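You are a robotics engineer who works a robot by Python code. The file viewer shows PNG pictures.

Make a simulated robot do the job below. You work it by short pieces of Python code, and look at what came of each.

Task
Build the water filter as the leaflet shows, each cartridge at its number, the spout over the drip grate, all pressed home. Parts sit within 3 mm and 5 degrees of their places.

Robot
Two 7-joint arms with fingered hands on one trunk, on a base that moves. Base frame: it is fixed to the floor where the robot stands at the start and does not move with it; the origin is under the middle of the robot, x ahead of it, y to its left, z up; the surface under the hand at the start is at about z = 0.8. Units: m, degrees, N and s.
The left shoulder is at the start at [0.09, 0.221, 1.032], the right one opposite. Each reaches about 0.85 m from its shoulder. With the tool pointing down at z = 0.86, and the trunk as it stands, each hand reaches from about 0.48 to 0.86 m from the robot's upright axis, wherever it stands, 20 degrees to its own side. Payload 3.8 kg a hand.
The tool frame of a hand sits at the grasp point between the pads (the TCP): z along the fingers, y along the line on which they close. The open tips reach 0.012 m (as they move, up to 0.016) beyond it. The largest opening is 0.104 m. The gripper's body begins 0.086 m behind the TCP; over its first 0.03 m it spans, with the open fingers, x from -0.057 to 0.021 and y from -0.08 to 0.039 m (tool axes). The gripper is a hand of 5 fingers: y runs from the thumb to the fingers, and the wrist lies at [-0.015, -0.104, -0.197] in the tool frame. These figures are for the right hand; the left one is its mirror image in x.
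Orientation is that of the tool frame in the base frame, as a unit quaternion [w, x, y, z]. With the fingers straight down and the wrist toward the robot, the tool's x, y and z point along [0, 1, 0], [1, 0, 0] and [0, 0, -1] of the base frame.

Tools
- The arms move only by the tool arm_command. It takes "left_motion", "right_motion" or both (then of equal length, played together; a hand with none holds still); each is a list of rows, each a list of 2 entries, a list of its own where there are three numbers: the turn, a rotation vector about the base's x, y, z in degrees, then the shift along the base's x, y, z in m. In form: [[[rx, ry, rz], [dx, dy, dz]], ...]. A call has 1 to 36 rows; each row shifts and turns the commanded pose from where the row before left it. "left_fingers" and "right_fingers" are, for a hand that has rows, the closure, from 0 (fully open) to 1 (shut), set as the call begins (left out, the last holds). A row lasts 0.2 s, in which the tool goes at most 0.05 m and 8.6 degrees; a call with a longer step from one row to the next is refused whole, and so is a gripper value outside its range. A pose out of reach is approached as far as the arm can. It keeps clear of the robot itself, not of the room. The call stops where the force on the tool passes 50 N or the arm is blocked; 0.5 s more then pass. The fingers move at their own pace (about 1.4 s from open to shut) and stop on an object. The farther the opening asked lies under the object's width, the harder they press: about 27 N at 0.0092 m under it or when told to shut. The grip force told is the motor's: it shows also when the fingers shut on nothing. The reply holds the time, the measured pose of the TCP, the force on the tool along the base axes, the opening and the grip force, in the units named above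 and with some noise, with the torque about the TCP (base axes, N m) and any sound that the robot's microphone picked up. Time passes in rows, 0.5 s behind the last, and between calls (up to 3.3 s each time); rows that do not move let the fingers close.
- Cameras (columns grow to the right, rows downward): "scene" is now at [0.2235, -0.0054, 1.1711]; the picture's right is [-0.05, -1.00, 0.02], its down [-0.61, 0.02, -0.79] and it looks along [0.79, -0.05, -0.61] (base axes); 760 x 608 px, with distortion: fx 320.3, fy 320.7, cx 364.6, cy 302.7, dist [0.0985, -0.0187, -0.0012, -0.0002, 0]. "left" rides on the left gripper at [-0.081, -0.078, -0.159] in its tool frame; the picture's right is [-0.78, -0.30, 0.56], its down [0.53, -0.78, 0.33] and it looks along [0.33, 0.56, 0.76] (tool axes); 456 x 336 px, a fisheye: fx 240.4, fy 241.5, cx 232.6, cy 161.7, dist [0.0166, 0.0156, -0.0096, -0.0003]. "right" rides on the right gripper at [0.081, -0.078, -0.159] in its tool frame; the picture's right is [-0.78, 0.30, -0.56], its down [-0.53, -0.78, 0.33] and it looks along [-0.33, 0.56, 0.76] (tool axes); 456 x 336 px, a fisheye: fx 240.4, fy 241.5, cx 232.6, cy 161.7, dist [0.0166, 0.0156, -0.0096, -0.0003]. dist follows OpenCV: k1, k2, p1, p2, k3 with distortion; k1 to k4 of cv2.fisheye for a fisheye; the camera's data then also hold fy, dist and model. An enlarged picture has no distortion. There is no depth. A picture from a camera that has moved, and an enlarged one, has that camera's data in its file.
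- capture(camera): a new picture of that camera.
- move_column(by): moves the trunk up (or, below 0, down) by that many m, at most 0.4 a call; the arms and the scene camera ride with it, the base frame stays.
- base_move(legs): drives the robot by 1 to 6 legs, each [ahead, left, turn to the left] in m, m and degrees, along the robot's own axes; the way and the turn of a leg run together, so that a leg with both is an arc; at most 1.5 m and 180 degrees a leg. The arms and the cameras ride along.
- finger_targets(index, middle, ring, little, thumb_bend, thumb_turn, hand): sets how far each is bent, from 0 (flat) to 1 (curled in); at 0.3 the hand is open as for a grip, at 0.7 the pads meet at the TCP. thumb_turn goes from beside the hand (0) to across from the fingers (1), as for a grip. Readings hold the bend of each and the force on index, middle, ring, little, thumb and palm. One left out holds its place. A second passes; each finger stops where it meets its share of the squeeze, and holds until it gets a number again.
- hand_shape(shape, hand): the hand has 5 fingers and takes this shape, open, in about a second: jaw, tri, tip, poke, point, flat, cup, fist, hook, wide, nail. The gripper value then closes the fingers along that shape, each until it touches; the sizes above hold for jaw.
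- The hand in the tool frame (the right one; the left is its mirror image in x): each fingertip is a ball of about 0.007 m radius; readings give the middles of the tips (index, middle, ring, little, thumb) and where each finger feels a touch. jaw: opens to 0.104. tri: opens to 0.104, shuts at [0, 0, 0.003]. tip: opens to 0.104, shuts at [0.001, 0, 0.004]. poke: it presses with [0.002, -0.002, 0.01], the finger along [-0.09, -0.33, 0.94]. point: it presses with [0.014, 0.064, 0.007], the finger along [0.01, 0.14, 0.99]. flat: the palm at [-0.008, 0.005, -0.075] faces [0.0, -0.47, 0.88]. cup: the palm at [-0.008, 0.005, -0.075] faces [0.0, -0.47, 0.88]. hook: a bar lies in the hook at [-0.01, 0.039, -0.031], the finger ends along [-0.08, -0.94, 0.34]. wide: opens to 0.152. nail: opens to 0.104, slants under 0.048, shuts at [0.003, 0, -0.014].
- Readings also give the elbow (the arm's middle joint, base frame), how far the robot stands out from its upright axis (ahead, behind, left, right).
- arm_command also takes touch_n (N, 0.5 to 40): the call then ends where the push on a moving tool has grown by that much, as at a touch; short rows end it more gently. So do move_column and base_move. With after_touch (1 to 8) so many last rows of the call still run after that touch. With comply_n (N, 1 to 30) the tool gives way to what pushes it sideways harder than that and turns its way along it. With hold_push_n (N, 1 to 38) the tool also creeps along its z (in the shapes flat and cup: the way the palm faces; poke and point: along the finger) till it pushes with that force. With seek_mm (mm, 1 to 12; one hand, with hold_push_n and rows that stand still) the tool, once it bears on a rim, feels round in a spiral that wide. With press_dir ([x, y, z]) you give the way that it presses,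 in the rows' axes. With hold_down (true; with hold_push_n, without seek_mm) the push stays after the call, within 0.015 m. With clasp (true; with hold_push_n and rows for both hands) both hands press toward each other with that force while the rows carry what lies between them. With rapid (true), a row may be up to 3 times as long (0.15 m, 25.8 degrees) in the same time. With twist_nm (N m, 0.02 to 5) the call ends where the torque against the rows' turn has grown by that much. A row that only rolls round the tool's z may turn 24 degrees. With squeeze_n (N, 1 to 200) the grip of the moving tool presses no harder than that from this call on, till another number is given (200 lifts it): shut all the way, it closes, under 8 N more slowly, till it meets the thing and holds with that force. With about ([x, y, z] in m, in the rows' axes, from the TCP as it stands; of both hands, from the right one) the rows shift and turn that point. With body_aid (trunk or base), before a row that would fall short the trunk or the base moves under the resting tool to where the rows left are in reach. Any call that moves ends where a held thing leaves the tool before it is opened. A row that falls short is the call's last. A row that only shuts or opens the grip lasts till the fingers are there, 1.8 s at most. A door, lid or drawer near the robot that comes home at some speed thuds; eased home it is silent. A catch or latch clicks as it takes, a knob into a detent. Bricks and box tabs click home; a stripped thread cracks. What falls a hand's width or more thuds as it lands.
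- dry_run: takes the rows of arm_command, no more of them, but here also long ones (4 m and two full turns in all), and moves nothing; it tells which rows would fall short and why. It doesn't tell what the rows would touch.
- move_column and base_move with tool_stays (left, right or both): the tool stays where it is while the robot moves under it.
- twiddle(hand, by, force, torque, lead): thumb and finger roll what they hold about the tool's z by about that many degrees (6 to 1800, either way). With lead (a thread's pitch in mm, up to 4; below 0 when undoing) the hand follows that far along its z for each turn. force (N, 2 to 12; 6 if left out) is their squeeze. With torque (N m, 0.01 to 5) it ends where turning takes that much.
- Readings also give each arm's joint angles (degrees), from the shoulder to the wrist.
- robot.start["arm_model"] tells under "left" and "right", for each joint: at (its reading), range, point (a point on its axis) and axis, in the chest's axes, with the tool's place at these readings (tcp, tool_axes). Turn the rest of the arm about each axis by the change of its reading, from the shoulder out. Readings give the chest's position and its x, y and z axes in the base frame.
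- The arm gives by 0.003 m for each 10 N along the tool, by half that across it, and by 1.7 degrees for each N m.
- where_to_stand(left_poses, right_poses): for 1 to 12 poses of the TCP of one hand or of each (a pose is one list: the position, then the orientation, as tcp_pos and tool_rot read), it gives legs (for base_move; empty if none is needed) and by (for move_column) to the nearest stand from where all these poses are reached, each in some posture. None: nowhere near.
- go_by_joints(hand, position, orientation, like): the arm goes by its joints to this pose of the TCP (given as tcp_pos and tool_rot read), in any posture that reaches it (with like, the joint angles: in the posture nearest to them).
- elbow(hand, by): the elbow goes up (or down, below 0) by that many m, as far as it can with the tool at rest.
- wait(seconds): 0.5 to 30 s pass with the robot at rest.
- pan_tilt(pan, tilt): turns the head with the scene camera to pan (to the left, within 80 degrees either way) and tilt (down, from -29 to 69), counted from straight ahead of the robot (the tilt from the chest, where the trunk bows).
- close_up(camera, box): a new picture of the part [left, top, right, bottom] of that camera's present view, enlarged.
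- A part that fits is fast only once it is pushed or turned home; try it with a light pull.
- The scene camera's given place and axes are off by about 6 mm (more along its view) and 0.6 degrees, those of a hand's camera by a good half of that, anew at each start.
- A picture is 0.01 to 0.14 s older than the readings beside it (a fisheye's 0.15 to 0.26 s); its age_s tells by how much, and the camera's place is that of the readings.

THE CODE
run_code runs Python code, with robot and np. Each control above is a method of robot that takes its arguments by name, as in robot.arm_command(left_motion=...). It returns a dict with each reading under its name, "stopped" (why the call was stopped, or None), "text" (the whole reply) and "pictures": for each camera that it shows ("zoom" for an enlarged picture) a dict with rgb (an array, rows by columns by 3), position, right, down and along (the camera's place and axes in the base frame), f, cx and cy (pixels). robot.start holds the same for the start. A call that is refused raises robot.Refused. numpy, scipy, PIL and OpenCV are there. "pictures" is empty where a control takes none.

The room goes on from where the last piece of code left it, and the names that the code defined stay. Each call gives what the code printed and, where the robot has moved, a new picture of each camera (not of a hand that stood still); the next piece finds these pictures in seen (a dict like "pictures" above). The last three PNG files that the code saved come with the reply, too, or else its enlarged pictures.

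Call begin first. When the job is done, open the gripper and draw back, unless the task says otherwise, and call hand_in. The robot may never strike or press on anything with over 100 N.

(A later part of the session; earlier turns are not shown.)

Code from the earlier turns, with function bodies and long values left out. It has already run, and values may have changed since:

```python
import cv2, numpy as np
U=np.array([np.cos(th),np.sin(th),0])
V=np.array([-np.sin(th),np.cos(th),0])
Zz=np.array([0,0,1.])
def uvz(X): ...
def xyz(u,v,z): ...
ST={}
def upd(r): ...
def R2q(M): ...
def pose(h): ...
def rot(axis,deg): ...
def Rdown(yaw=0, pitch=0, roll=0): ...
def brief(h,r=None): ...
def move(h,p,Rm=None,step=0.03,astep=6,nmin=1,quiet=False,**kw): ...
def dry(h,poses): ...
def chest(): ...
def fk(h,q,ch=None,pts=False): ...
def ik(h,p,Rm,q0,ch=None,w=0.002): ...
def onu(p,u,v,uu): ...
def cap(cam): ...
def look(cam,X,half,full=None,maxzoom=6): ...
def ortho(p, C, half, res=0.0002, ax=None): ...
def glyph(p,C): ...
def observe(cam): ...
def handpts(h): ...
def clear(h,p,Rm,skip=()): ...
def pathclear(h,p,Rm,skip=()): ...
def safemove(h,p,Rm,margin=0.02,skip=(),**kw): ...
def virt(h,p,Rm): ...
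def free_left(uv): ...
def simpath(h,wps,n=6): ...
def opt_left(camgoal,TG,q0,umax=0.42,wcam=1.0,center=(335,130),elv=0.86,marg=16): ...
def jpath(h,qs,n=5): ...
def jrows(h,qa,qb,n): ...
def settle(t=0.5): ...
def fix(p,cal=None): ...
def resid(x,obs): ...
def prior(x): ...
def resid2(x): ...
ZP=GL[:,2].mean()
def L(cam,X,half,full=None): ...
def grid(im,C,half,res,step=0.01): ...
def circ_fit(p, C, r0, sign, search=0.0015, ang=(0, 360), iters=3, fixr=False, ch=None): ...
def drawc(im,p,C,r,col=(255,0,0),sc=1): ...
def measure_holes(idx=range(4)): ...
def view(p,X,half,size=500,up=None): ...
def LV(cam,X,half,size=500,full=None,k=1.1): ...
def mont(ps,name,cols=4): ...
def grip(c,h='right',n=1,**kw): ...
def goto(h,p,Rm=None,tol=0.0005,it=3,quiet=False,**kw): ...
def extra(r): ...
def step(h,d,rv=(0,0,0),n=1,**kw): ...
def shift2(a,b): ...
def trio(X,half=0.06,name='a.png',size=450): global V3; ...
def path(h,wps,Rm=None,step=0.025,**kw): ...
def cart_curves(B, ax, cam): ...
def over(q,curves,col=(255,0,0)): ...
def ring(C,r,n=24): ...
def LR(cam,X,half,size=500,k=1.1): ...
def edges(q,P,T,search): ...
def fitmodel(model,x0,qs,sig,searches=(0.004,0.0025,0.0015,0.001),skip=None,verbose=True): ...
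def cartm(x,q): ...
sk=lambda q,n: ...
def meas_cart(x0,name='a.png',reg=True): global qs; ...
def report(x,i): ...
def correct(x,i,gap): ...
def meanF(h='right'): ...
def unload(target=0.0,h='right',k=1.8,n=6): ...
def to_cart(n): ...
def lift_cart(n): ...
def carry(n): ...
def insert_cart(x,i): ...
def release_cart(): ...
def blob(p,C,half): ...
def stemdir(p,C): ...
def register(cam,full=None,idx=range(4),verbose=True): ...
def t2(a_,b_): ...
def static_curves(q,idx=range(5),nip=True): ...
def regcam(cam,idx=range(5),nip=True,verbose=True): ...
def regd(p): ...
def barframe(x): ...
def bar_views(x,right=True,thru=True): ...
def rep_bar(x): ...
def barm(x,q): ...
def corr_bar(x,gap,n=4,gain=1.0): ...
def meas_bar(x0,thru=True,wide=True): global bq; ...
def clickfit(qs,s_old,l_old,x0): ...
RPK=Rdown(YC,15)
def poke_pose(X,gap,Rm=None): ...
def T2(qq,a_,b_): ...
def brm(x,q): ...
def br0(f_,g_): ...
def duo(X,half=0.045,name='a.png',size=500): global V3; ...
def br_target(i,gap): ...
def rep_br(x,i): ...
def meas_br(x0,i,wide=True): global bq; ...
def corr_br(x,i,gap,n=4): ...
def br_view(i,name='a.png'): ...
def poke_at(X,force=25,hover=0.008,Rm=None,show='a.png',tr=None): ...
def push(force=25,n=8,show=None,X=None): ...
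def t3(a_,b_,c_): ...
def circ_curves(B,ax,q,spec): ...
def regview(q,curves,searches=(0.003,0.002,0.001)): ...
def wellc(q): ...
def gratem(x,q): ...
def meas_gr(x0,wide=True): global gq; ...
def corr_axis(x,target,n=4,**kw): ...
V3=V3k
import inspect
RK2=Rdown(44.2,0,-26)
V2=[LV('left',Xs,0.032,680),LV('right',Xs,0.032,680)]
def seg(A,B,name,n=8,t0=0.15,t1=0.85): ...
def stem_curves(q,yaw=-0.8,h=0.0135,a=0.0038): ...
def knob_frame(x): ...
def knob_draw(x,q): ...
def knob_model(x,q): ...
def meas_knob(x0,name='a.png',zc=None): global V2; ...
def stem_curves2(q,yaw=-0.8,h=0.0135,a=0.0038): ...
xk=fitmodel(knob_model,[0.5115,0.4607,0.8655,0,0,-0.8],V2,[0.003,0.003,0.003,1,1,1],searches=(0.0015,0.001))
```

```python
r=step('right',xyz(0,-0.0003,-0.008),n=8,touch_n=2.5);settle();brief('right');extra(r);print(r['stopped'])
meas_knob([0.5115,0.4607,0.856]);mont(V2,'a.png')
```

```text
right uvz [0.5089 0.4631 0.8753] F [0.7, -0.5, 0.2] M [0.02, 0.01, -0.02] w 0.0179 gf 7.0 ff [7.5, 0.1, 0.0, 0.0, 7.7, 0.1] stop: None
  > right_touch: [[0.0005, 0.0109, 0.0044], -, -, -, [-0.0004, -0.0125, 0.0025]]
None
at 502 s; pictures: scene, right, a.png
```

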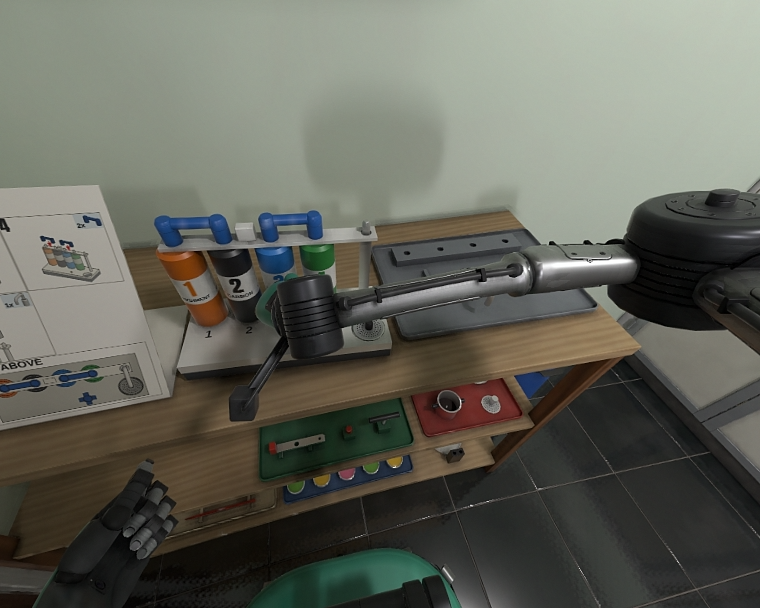

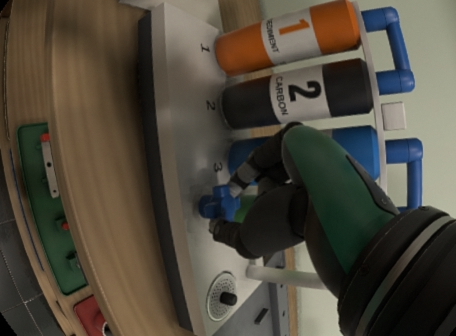

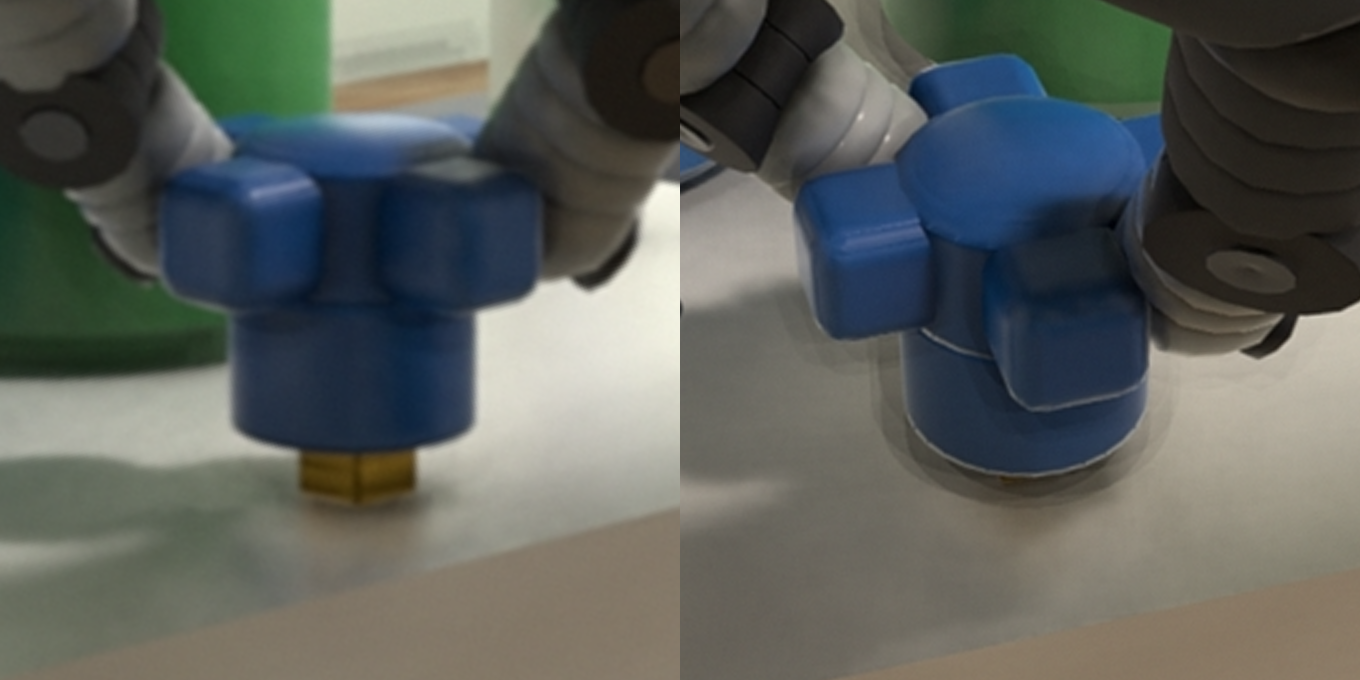

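```python
r=step('right',xyz(0,-0.0003,-0.008),n=8,touch_n=3);settle();brief('right');extra(r);print(r['stopped'])
meas_knob([0.5115,0.4607,0.856]);mont(V2,'a.png')
```

```text
right uvz [0.5092 0.4623 0.8674] F [0.4, -0.8, 2.2] M [-0.05, -0.01, 0.02] w 0.0179 gf 7.1 ff [7.7, 0.0, 0.0, 0.1, 8.0, 0.0] stop: None
  > right_touch: [[-0.0005, 0.0128, 0.0046], -, -, -, [0.0004, -0.0137, 0.0027]]
None
at 505 s; pictures: scene, right, a.png
```

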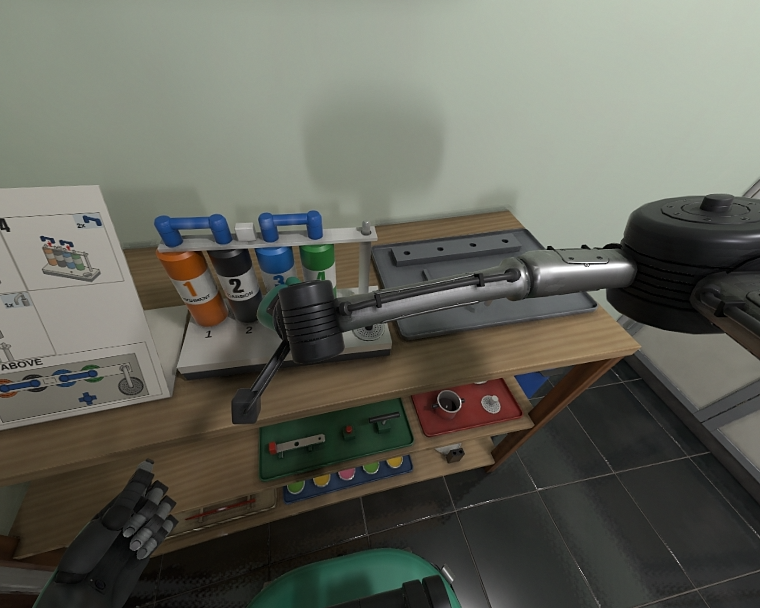

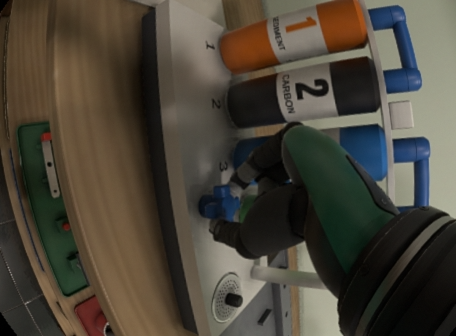

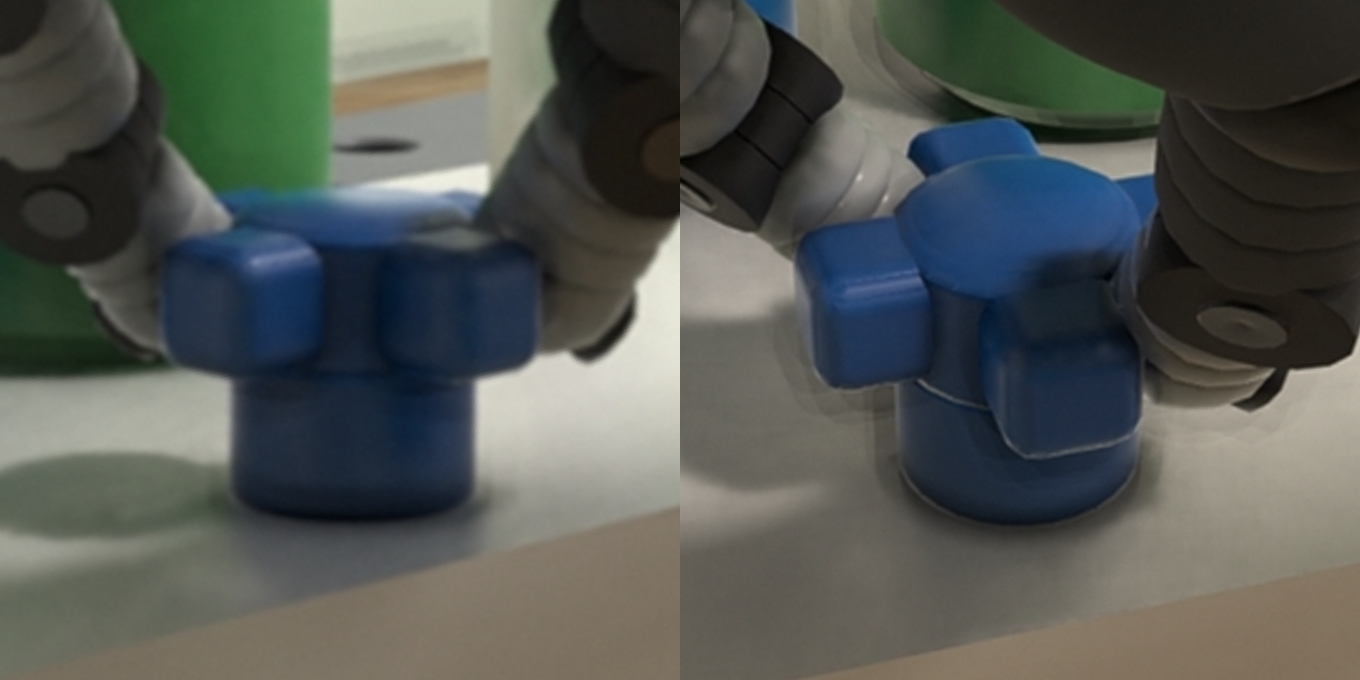

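```python
step('right',(0,0,0.0005),n=1)
r=grip(0.73,n=3);brief('right');extra(r);print(ST['right_fingertips'])
r=step('right',xyz(-0.002,0,0.024),n=6,touch_n=3);brief('right');print(r['stopped'])
r=path('right',[xyz(0.475,0.45,0.915)],RK2,step=0.012);settle()
meas_knob([0.5115,0.4607,0.856]);mont(V2,'a.png')
```

```text
right uvz [0.5096 0.4622 0.8675] F [0.2, 0.6, -0.2] M [-0.03, -0.02, 0.04] w 0.0277 gf 0.1 ff [0.1, 0.1, 0.0, 0.0, 0.0, 0.0] stop: None
  > left_mean force: [-0.02, 0.06, -0.08]
  > right_mean force: [0.07, -0.39, 0.67]
[[0.0, 0.0205, 0.004], [-0.0095, -0.0039, -0.0484], [-0.025, -0.0071, -0.0561], [-0.0358, -0.0081, -0.0619], [0.0005, -0.0226, 0.0025]]
right uvz [0.5078 0.462  0.8918] F [-0.3, 0.3, -0.6] M [-0.01, -0.03, 0.01] w 0.0277 gf 0.1 ff [0.0, 0.0, 0.0, 0.0, 0.0, 0.0] stop: None
None
right uvz [0.4742 0.4502 0.9153] F [-0.3, -0.3, 0.1] M [-0.01, -0.01, -0.04] w 0.0277 gf 0.1 ff [0.0, 0.0, 0.0, 0.0, 0.0, 0.1] stop: None
[86.9, 30.8, -94.4, 126.9, 33.6, -83.6, 47.7]
at 510 s; pictures: scene, right, a.png
```

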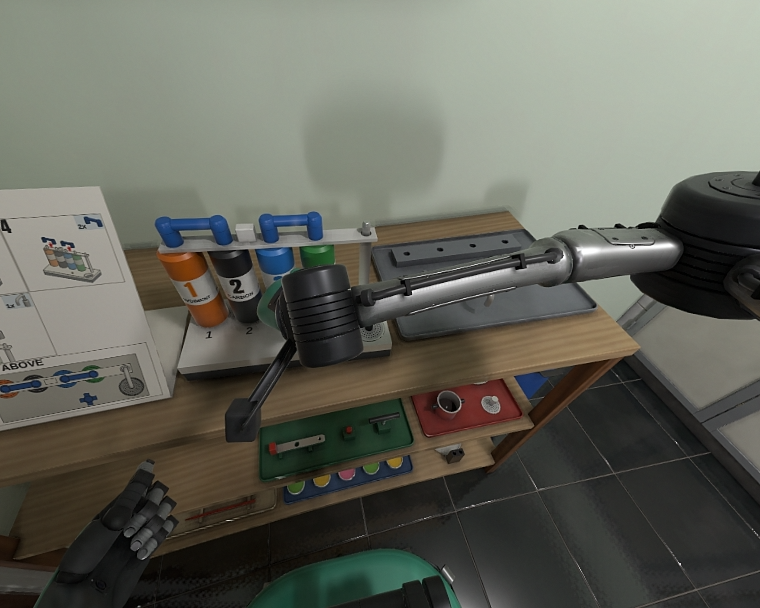

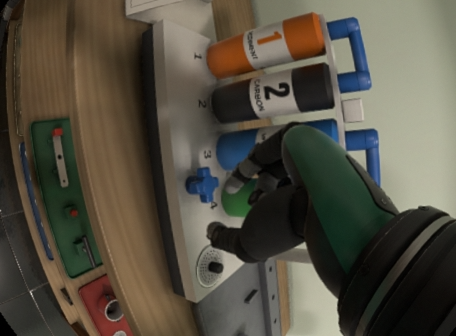

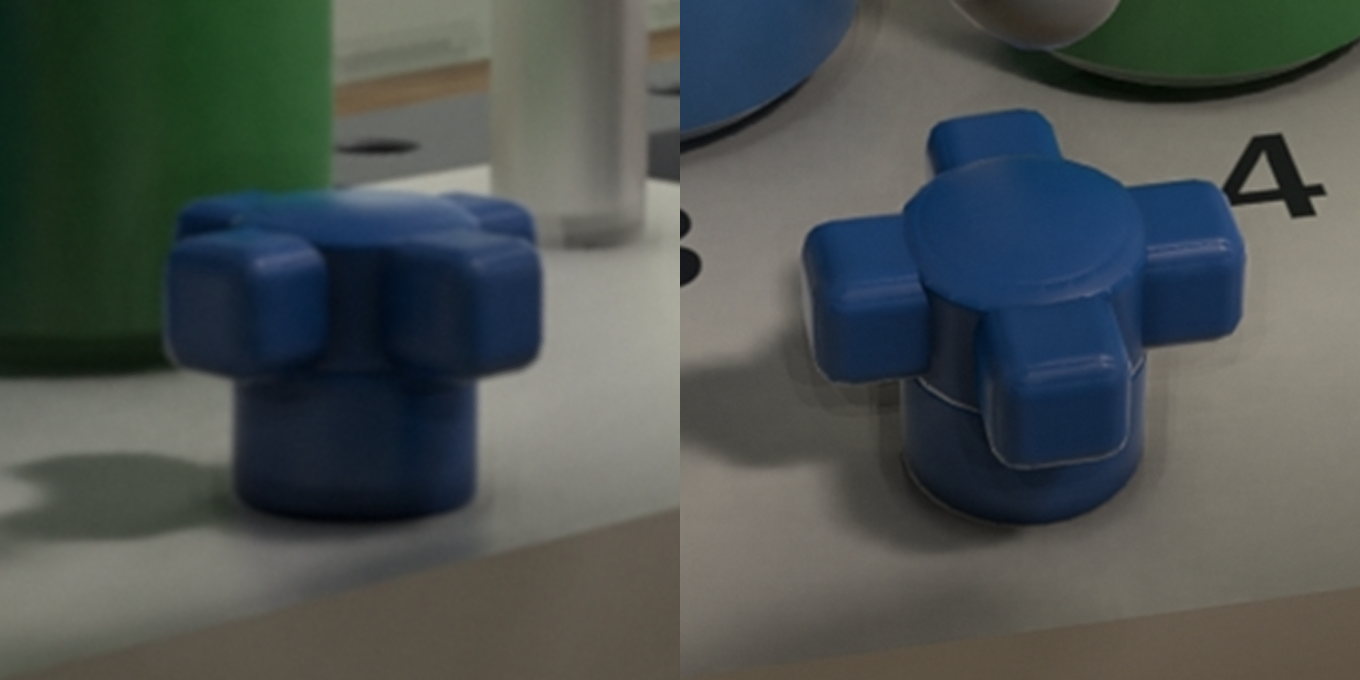

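```python
print([uvz(RPK[:,i]) for i in range(3)])
r=path('right',[xyz(0.45,0.45,0.93),(xyz(0.45,0.455,0.93),RPK)],RK2,step=0.015)
upd(robot.hand_shape(shape='poke',hand='right'))
Xk=xyz(0.5115,0.4607,ZP+0.027)
T=poke_at(Xk,tr=0.91);settle()
trio(Xk,0.04,'a.png')
```

```text
[array([0.014 , 0.9999, 0.    ]), array([ 0.9658, -0.0135,  0.2588]), array([ 0.2588, -0.0036, -0.9659])]
right uvz [0.4498 0.4547 0.93  ] F [0.5, 0.1, -1.1] M [0.01, 0.05, 0.0] w 0.0277 gf 0.1 ff [0.1, 0.1, 0.0, 0.0, 0.0, 0.0] stop: None
[74.8, 27.7, -88.6, 133.0, 17.2, -105.6, 94.2]
right uvz [0.5098 0.4586 0.8907] F [0.3, -0.7, -0.3] M [-0.01, -0.01, 0.01] w 0.0 gf 0.1 ff [0.1, 0.1, 0.0, 0.0, 0.0, 0.1] stop: None
[72.9, 27.6, -90.0, 120.5, 14.1, -93.7, 91.7]
right uvz [0.5097 0.4579 0.8896] F [0.8, 0.5, 0.7] M [0.03, -0.01, -0.02] w 0.0 gf 0.2 ff [0.1, 0.0, 0.1, 0.1, 0.0, 0.0] stop: None
   err [-0.6 -0.9  0.3] [ 0.12 -0.23 -0.18] J [72.8, 27.6, -89.9, 120.4, 14.0, -93.8, 91.6]
at 518 s; pictures: scene, right, a.png
```

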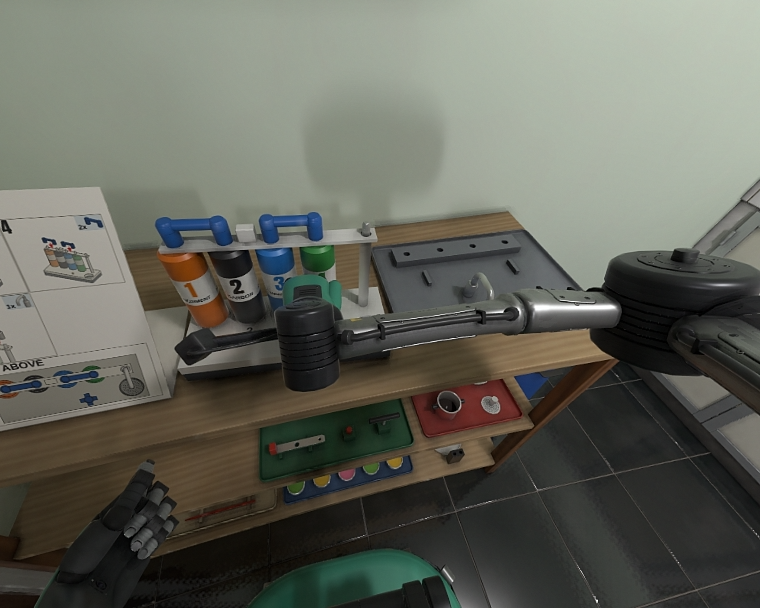

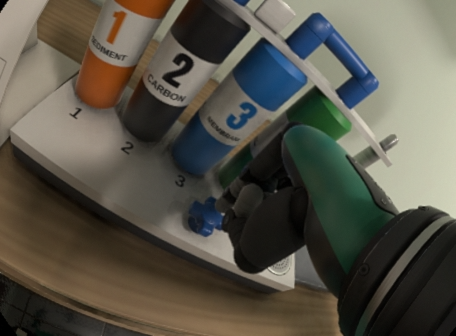

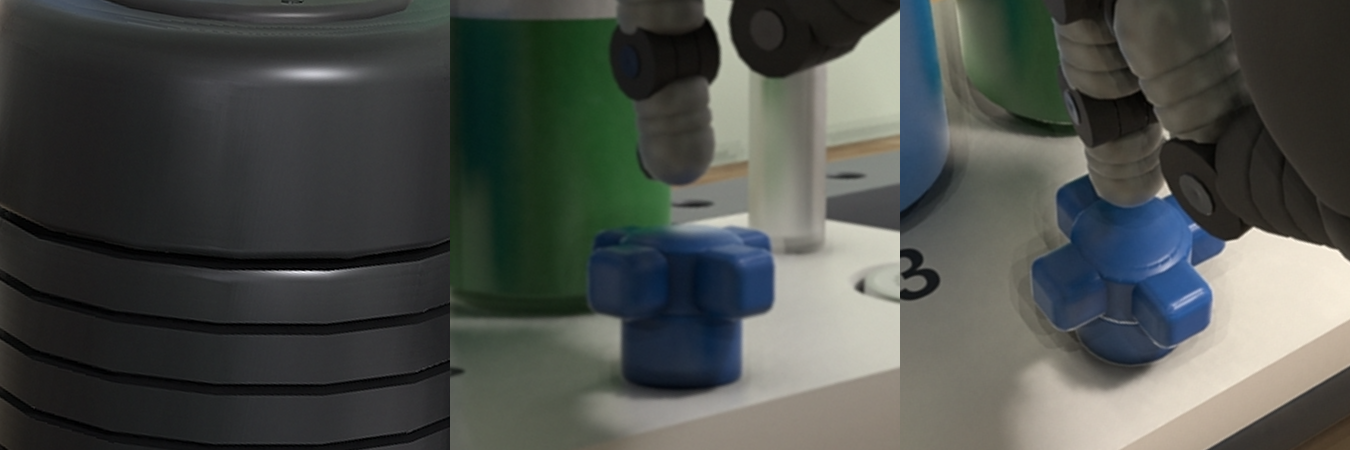

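```python
r=push(20)
trio(Xk,0.04,'a.png')
step('right',(0,0,0.025),n=5);brief('right')
r=path('right',[xyz(0.46,0.44,0.93),xyz(0.45,0.25,0.96)],RPK,step=0.025);settle()
Xs=xyz(0.5115,0.4607,0.856)
mont([LV('scene',Xs,0.035,600),LV('left',Xs,0.035,600)],'b.png')
```

```text
right uvz [0.5078 0.4595 0.8811] F [-3.7, -2.8, 17.6] M [0.0, -0.11, -0.01] w 0.0 gf 0.0 ff [18.1, 0.0, 0.0, 0.0, 0.0, 0.0] stop: None
  > left_mean force: [-0.04, 0.05, -0.01]
  > right_mean force: [-1.97, -2.29, 17.53]
  > right_touch: [[0.0042, 0.0046, 0.0118], -, -, -, -]
sank 0.00039999999999995595
right uvz [0.5111 0.4583 0.895 ] F [-0.3, -0.2, -0.6] M [0.0, 0.01, 0.02] w 0.0 gf 0.0 ff [0.1, 0.0, 0.1, 0.0, 0.1, 0.1] stop: None
right uvz [0.4564 0.3664 0.942 ] F [0.7, 0.1, -0.2] M [-0.01, -0.04, 0.01] w 0.0 gf 0.0 ff [0.0, 0.0, 0.1, 0.1, 0.1, 0.0] stop: None
  > right hand out of reach, approached as far as the arm can: row 7 (row 7: joint 4 at its end (1 is at the shoulder); short by 0.021 m and 0.0 degrees)
[74.5, 49.4, -85.1, 144.1, 19.3, -96.0, 89.2]
at 525 s; pictures: scene, right, a.png, b.png
```

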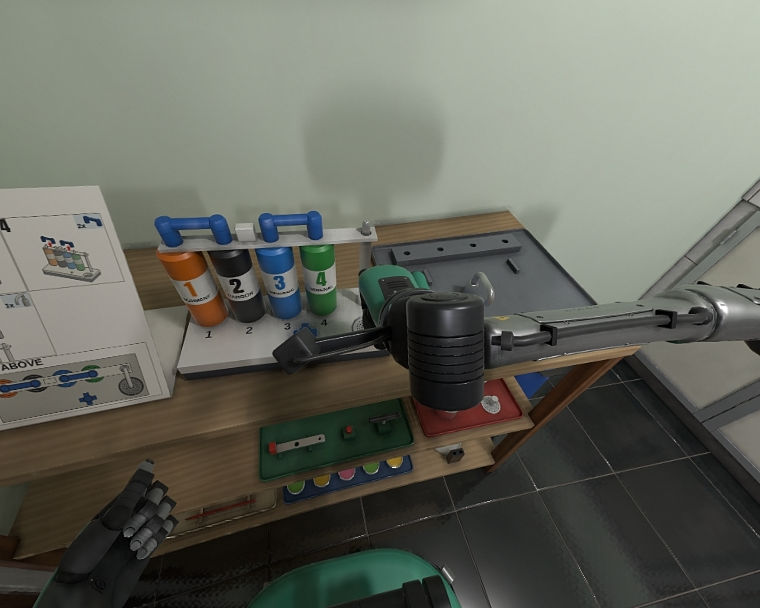

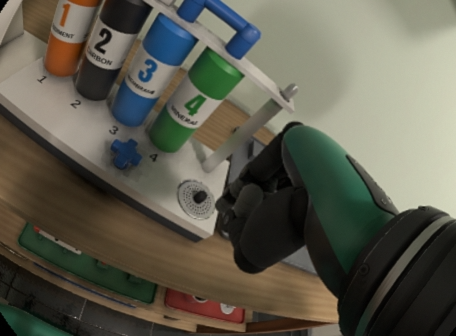

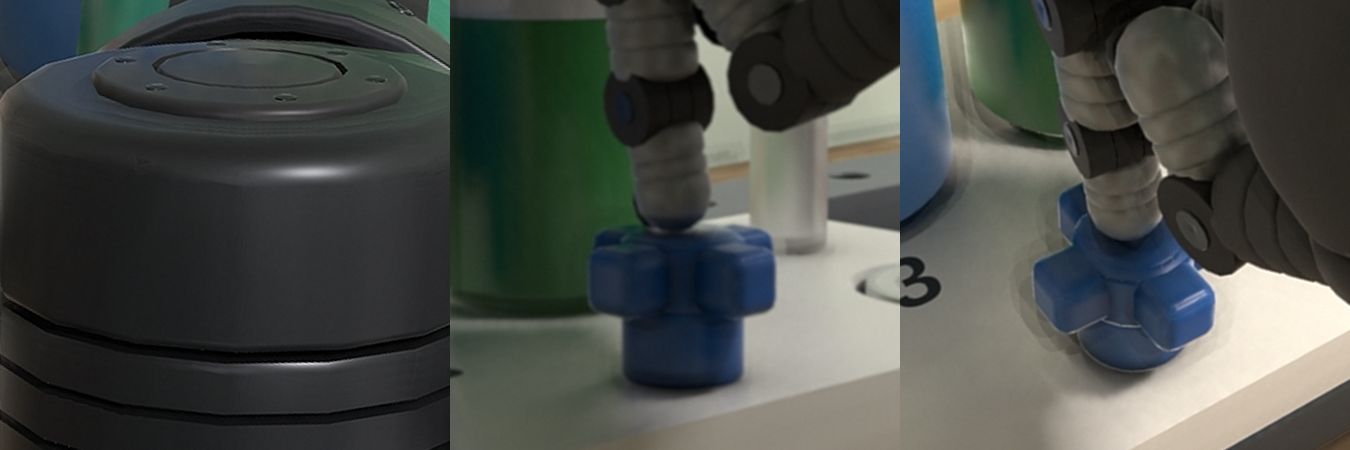

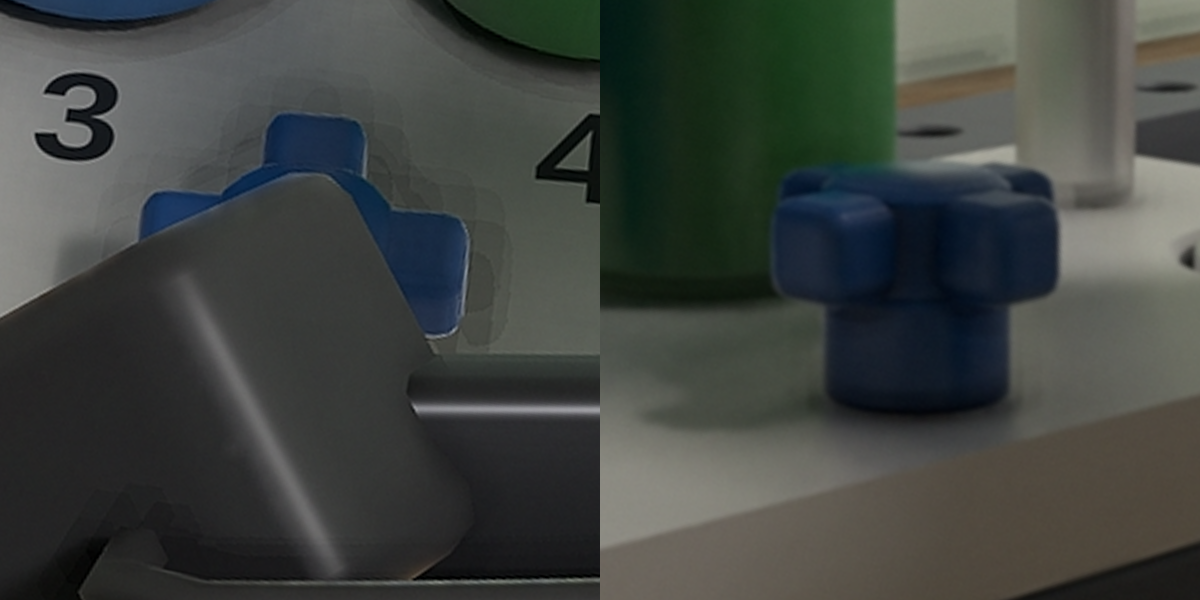

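```python
dry('right',[(xyz(0.49,0.30,0.945),Rdown(0,5)),(xyz(0.53,0.0,1.0),Rdown(0,0))])
for (pp,RR) in [(xyz(0.49,0.30,0.945),Rdown(0,5)),(xyz(0.50,0.15,0.97),Rdown(0,0)),(xyz(0.53,0.0,1.0),Rdown(0,0))]:
    print('cam',uvz(pp+RR@np.array([0.081,-0.078,-0.159])))
r=safemove('right',xyz(0.49,0.30,0.945),Rdown(0,5),margin=0.0)
r=safemove('right',xyz(0.53,0.0,1.0),Rdown(0,0),margin=0.0);settle()
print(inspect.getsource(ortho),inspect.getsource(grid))
```

```text
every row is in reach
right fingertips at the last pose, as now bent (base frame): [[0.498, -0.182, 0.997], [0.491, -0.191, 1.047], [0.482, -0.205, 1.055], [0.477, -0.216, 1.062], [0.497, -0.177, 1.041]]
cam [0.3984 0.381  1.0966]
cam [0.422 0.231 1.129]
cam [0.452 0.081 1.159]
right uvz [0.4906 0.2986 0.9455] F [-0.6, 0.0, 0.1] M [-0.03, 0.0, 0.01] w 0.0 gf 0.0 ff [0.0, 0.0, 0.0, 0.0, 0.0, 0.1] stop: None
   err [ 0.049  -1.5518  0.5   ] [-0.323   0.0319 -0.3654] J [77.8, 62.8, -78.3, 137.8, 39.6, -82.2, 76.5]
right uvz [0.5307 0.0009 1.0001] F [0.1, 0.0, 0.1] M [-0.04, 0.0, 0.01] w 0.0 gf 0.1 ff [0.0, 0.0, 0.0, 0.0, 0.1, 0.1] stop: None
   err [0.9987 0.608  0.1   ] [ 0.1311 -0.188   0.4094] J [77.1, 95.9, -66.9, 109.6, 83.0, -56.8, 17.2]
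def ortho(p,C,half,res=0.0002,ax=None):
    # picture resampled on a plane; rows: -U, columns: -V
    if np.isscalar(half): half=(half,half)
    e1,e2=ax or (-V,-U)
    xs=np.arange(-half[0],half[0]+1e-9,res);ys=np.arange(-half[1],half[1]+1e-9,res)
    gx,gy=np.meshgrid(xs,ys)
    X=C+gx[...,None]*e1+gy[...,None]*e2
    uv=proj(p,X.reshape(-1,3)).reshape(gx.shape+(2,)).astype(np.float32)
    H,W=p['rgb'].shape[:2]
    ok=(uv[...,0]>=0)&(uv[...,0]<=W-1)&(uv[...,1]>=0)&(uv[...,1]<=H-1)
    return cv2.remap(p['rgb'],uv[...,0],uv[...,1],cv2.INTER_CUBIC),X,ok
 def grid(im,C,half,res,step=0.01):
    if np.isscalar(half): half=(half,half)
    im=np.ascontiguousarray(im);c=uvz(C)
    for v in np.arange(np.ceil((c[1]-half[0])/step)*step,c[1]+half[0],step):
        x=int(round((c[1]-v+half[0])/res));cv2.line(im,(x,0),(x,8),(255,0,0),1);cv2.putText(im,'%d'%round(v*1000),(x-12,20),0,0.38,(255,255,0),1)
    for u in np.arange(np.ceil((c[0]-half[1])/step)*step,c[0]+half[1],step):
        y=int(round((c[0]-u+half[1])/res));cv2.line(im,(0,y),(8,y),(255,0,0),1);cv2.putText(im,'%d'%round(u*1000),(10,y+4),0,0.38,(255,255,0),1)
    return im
at 530 s; pictures: scene, right
```

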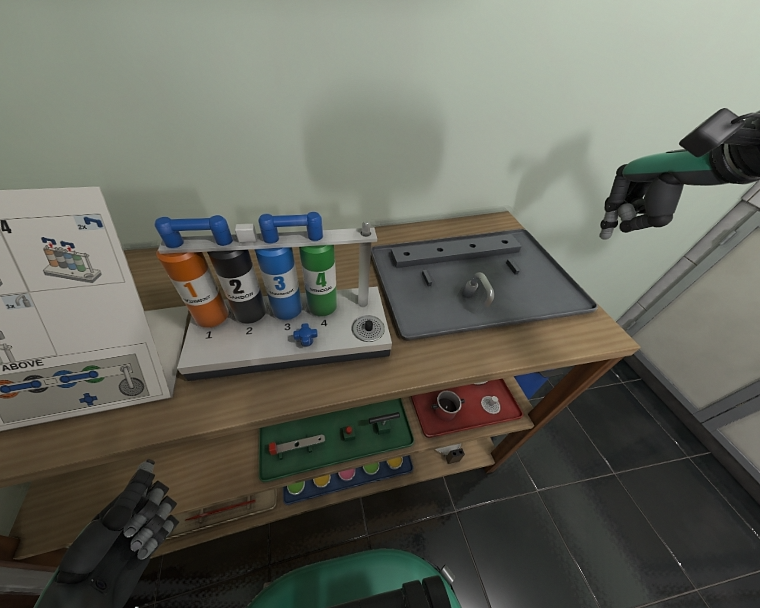

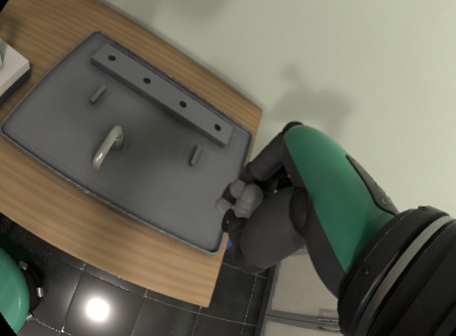

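```python
def knob_top(name='a.png',cam='scene'):
    C=xyz(0.5115,0.4607,ZP+0.0245)
    q=L(cam,C,0.035)
    im,X,ok=ortho(q,C,0.03,0.0001)
    im=grid(im,C,0.03,0.0001)
    return q,im
q,im=knob_top()
# plate front edge yaw for reference
C2=xyz(0.49,0.48,ZP);q2=L('scene',C2,0.17);im2,_,_=ortho(q2,C2,(0.17,0.03),0.0003);im2=grid(im2,C2,(0.17,0.03),0.0003,0.02)
from PIL import Image
Image.fromarray(cv2.convertScaleAbs(im,alpha=1.5)).save('a.png');Image.fromarray(im2).save('b.png')
trio(xyz(0.585,0.126,0.843),0.055,'c.png')
```

```text
at 530 s; pictures: a.png, b.png, c.png
```

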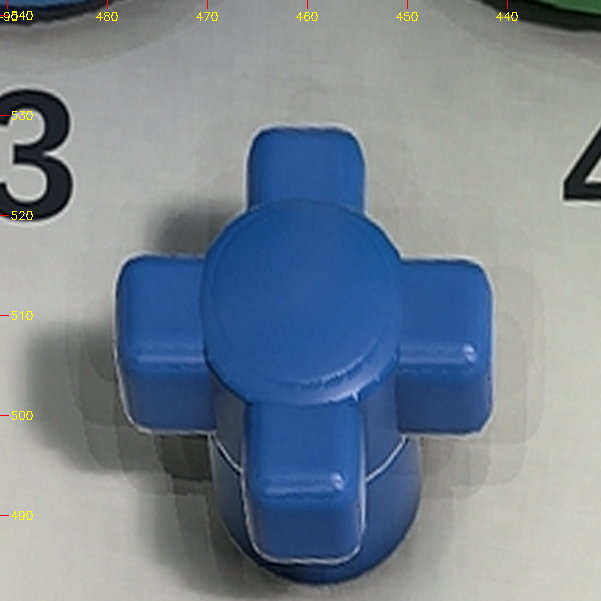

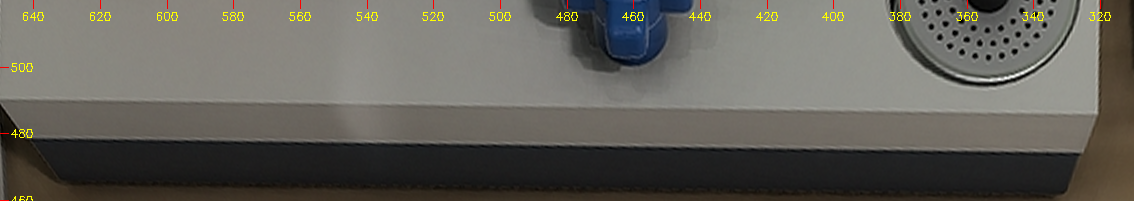

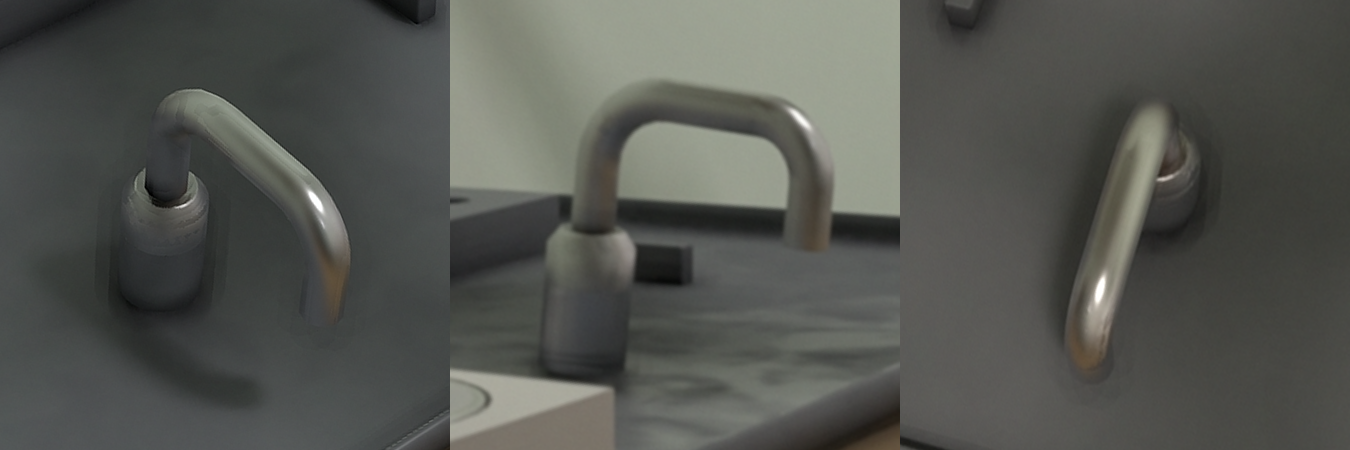

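```python
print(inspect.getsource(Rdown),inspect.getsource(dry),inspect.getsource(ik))
for (y_,p_,r_) in [(90,0,0),(90,15,0),(90,0,-15),(90,0,15),(90,15,-15)]:
    Rg=Rdown(y_,p_,r_);print((y_,p_,r_),[uvz(Rg[:,i]).round(2) for i in range(3)])
    dry('right',[(xyz(0.56,0.125,0.97),Rg),(xyz(0.585,0.126,0.876),Rg),(xyz(0.585,0.126,0.95),Rg),(xyz(0.556,0.25,1.11),Rg),(xyz(0.556,0.354,1.11),Rg),(xyz(0.556,0.354,1.07),Rg)])
q=robot.close_up(camera='scene',box=[0,270,180,430])
```

```text
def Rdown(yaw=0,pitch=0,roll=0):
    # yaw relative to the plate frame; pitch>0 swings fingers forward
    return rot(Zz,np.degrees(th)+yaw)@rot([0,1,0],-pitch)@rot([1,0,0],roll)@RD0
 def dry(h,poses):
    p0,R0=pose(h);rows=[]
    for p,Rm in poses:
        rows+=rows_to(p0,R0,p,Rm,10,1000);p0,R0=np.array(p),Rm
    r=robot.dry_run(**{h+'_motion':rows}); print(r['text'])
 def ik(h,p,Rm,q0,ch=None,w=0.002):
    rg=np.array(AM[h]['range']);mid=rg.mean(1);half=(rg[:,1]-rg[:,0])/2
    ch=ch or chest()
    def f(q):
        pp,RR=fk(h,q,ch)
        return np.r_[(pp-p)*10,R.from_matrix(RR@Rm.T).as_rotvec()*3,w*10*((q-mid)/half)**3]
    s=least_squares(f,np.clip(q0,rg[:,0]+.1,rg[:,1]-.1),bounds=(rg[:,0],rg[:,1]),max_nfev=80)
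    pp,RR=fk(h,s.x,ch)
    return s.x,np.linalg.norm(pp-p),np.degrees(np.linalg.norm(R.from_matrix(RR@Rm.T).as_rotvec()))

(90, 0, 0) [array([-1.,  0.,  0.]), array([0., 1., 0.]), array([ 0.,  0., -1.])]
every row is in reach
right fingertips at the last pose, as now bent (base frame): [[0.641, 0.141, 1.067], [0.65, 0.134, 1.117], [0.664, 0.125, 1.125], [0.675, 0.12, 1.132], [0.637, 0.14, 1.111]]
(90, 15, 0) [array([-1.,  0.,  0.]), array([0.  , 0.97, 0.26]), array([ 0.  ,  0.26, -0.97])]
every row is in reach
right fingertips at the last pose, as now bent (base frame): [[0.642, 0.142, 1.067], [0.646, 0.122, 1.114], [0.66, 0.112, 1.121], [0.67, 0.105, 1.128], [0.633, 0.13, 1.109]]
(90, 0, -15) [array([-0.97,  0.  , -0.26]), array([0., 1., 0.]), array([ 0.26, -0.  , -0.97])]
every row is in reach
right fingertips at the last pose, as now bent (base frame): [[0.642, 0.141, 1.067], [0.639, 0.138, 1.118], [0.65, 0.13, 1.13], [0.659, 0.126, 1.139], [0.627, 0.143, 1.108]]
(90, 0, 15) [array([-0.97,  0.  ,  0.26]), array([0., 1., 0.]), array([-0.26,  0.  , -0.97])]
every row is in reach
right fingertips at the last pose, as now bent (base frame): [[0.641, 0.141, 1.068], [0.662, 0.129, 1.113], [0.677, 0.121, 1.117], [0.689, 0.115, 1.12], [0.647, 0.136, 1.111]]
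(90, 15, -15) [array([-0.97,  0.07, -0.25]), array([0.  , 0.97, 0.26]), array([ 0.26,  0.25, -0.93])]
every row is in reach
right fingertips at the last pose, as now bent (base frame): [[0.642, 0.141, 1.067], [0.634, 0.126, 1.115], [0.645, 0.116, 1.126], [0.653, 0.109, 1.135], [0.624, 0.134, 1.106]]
at 530 s; pictures: scene, 1662_zoom.png
```

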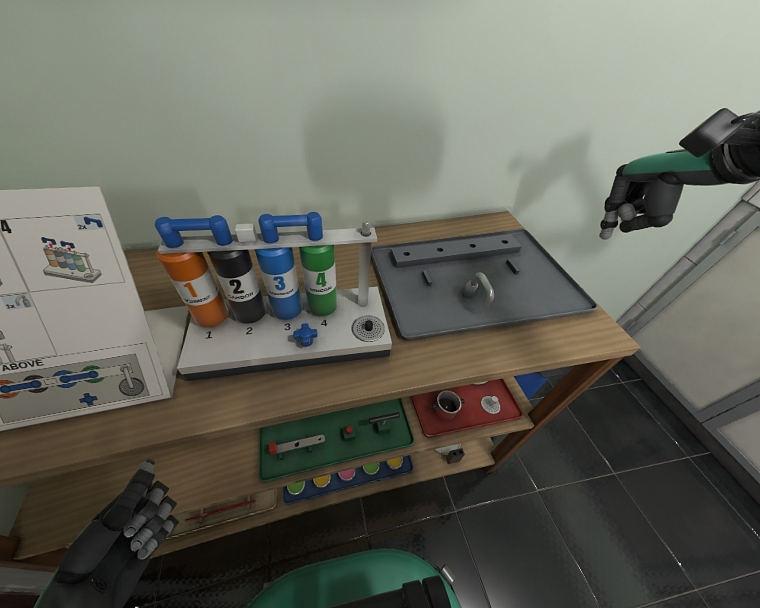

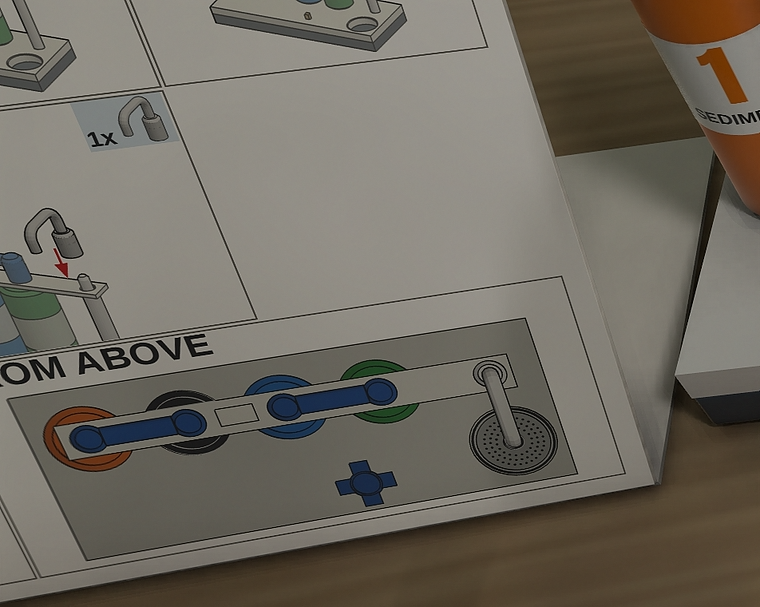

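```python
upd(robot.hand_shape(shape='tri',hand='right'))
RS1=Rdown(92,0,0)
r=safemove('right',xyz(0.56,0.08,0.99),RS1,margin=0.0)
r=move('right',xyz(0.585,0.126,0.93),RS1,step=0.02,right_fingers=0.62);settle()
print(ST['right_fingertips'])
Xp=xyz(0.585,0.126,0.843)
trio(Xp,0.05,'a.png',size=600)
```

```text
right uvz [0.5588 0.0796 0.9893] F [0.6, 0.4, -0.1] M [-0.02, 0.0, -0.01] w 0.0974 gf 0.1 ff [0.1, 0.0, 0.1, 0.0, 0.0, 0.0] stop: None
   err [-1.2799  0.0875 -0.7   ] [-0.3576 -0.0588 -0.2159] J [85.4, 64.8, -70.3, 71.6, 119.0, -93.2, -82.4]
right uvz [0.5845 0.1252 0.9315] F [0.1, -0.1, -0.3] M [0.02, 0.02, -0.01] w 0.0431 gf 0.7 ff [0.0, 0.0, 0.0, 0.1, 0.0, 0.1] stop: None
   err [-0.726  -0.5507  1.5   ] [ 0.095  -0.1312  0.2547] J [80.1, 57.4, -71.2, 68.4, 116.8, -86.1, -83.3]
[[0.0091, 0.0266, 0.0042], [-0.0093, 0.0276, 0.0028], [-0.0251, -0.0072, -0.0551], [-0.0363, -0.0072, -0.0617], [0.0005, -0.027, 0.0033]]
at 536 s; pictures: scene, right, a.png
```

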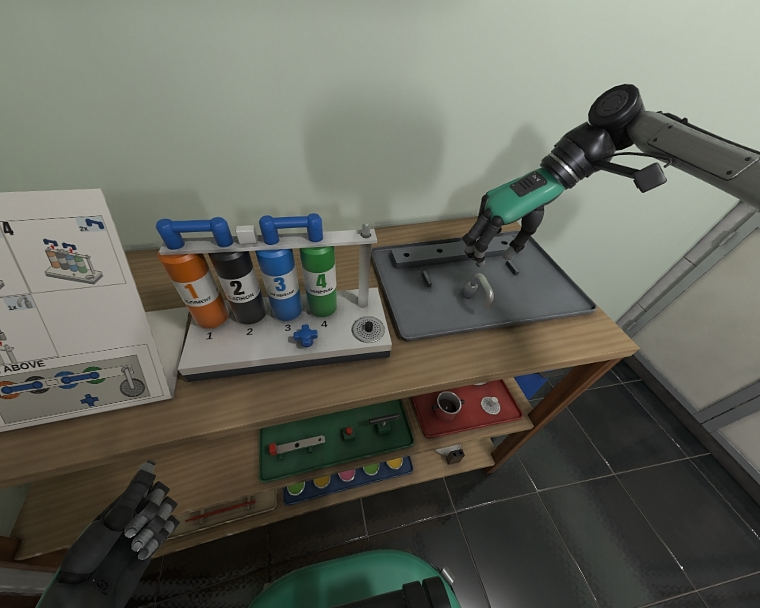

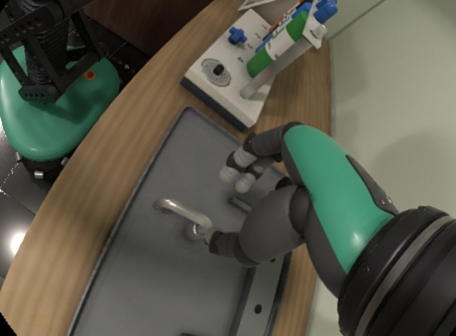

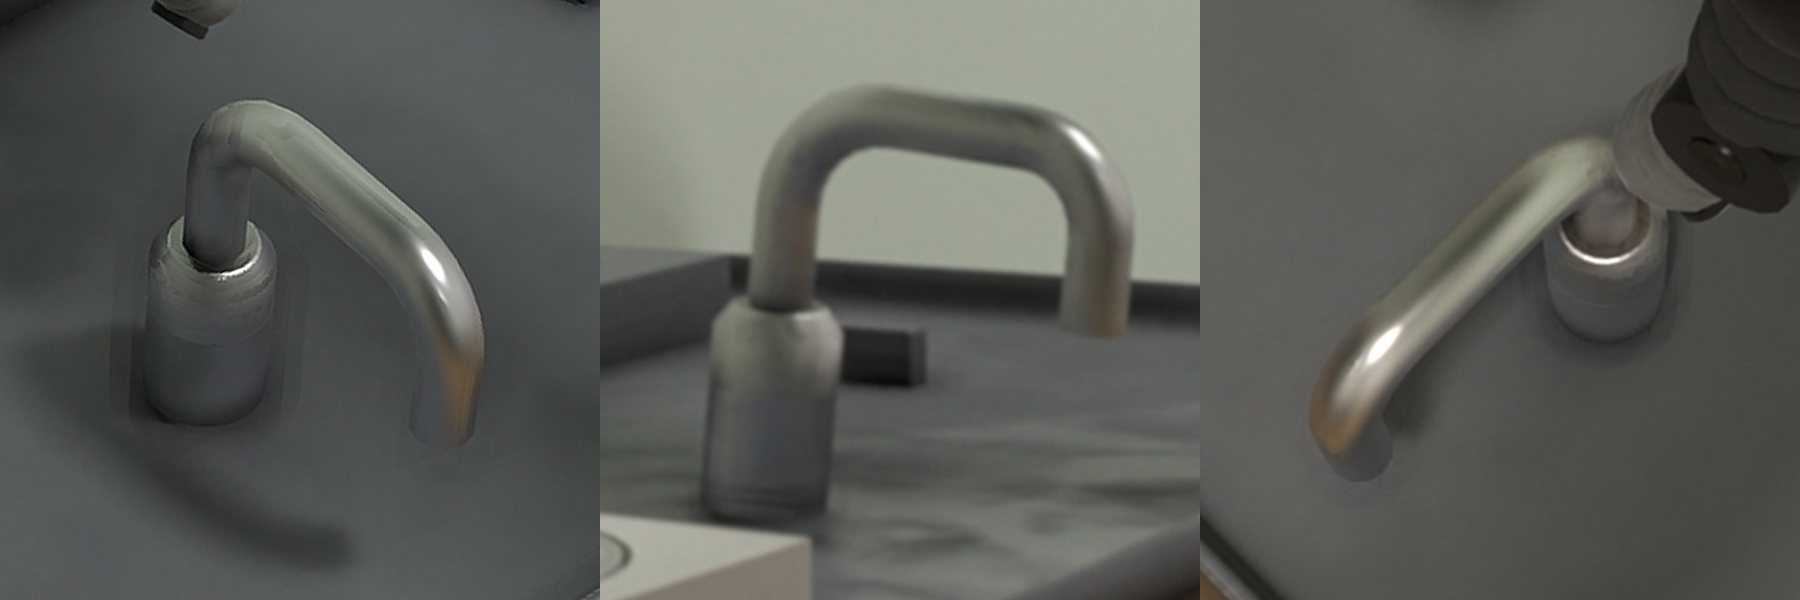

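```python
def cyl(A,B,r,q,name,n=8,sg=(1,-1)):
    d=(B-A)/np.linalg.norm(B-A);w=q['position']-(A+B)/2;w=w-(w@d)*d;D=np.linalg.norm(w);w/=D;s_=np.cross(d,w);ph=np.arccos(r/D)
    t=np.linspace(0,1,n)[:,None]
    return [(A+(B-A)*t+r*(w*np.cos(ph)+s*s_*np.sin(ph)),np.tile(d,(n,1)),name) for s in sg]
def sp_frame(x):
    B=xyz(*x[:3]);ax=Zz+np.tan(np.radians(x[3]))*U+np.tan(np.radians(x[4]))*V;ax/=np.linalg.norm(ax)
    e=rot(Zz,x[5])@(-U);e=e-(e@ax)*ax;e/=np.linalg.norm(e);return B,ax,e
SPS=[0.011,0.0055,0.069,0.067,0.058,0.0355,0.0365]
def sp_model(x,q,S=None):
    B,ax,e=sp_frame(x);rs,rt,h1,h2,Lr,hs,ho=SPS if S is None else S
    P=lambda a,z:B+a*e+z*ax
    out=cyl(P(0,0.004),P(0,0.027),rs,q,'sleeve',10)+cyl(P(0,0.040),P(0,0.052),rt,q,'vert',6)+cyl(P(0.018,h1),P(0.040,h2),rt,q,'hor',10)+cyl(P(Lr,0.039),P(Lr,0.050),rt,q,'out',6)
    out+=circ_curves(B,ax,q,[('arc',rs-0.0005,0.0003,-60,60,10,'bot')])+circ_curves(P(Lr,ho),ax,q,[('arc',rt,0,-60,60,6,'obot')])
    out+=circ_curves(B,ax,q,[('arc',rt,hs,-60,60,6,'neck')])
    return out
def showfit(qs,f,name='a.png'):
    mont([dict(q,rgb=over(q,f(q))) for q in qs],name)
a=T2([V3[0],V3[2]],(215,252),(1610-1200,230));b=T2([V3[0],V3[2]],(442,428),(1362-1200,455))
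a=T2([V3[0],V3[1]],(215,252),(782-600,305));b=T2([V3[0],V3[1]],(442,428),(1094-600,332))
x0=[0.612,0.1268,0.804,-3,0,2.5]
showfit(V3,lambda q:sp_model(x0,q))
```

```text
[0.6103 0.1249 0.8356] 0.16
[0.5512 0.1229 0.8371] 0.1
[0.606  0.1284 0.8407] 0.49
[0.549  0.1248 0.84  ] 0.12
at 536 s; pictures: a.png
```

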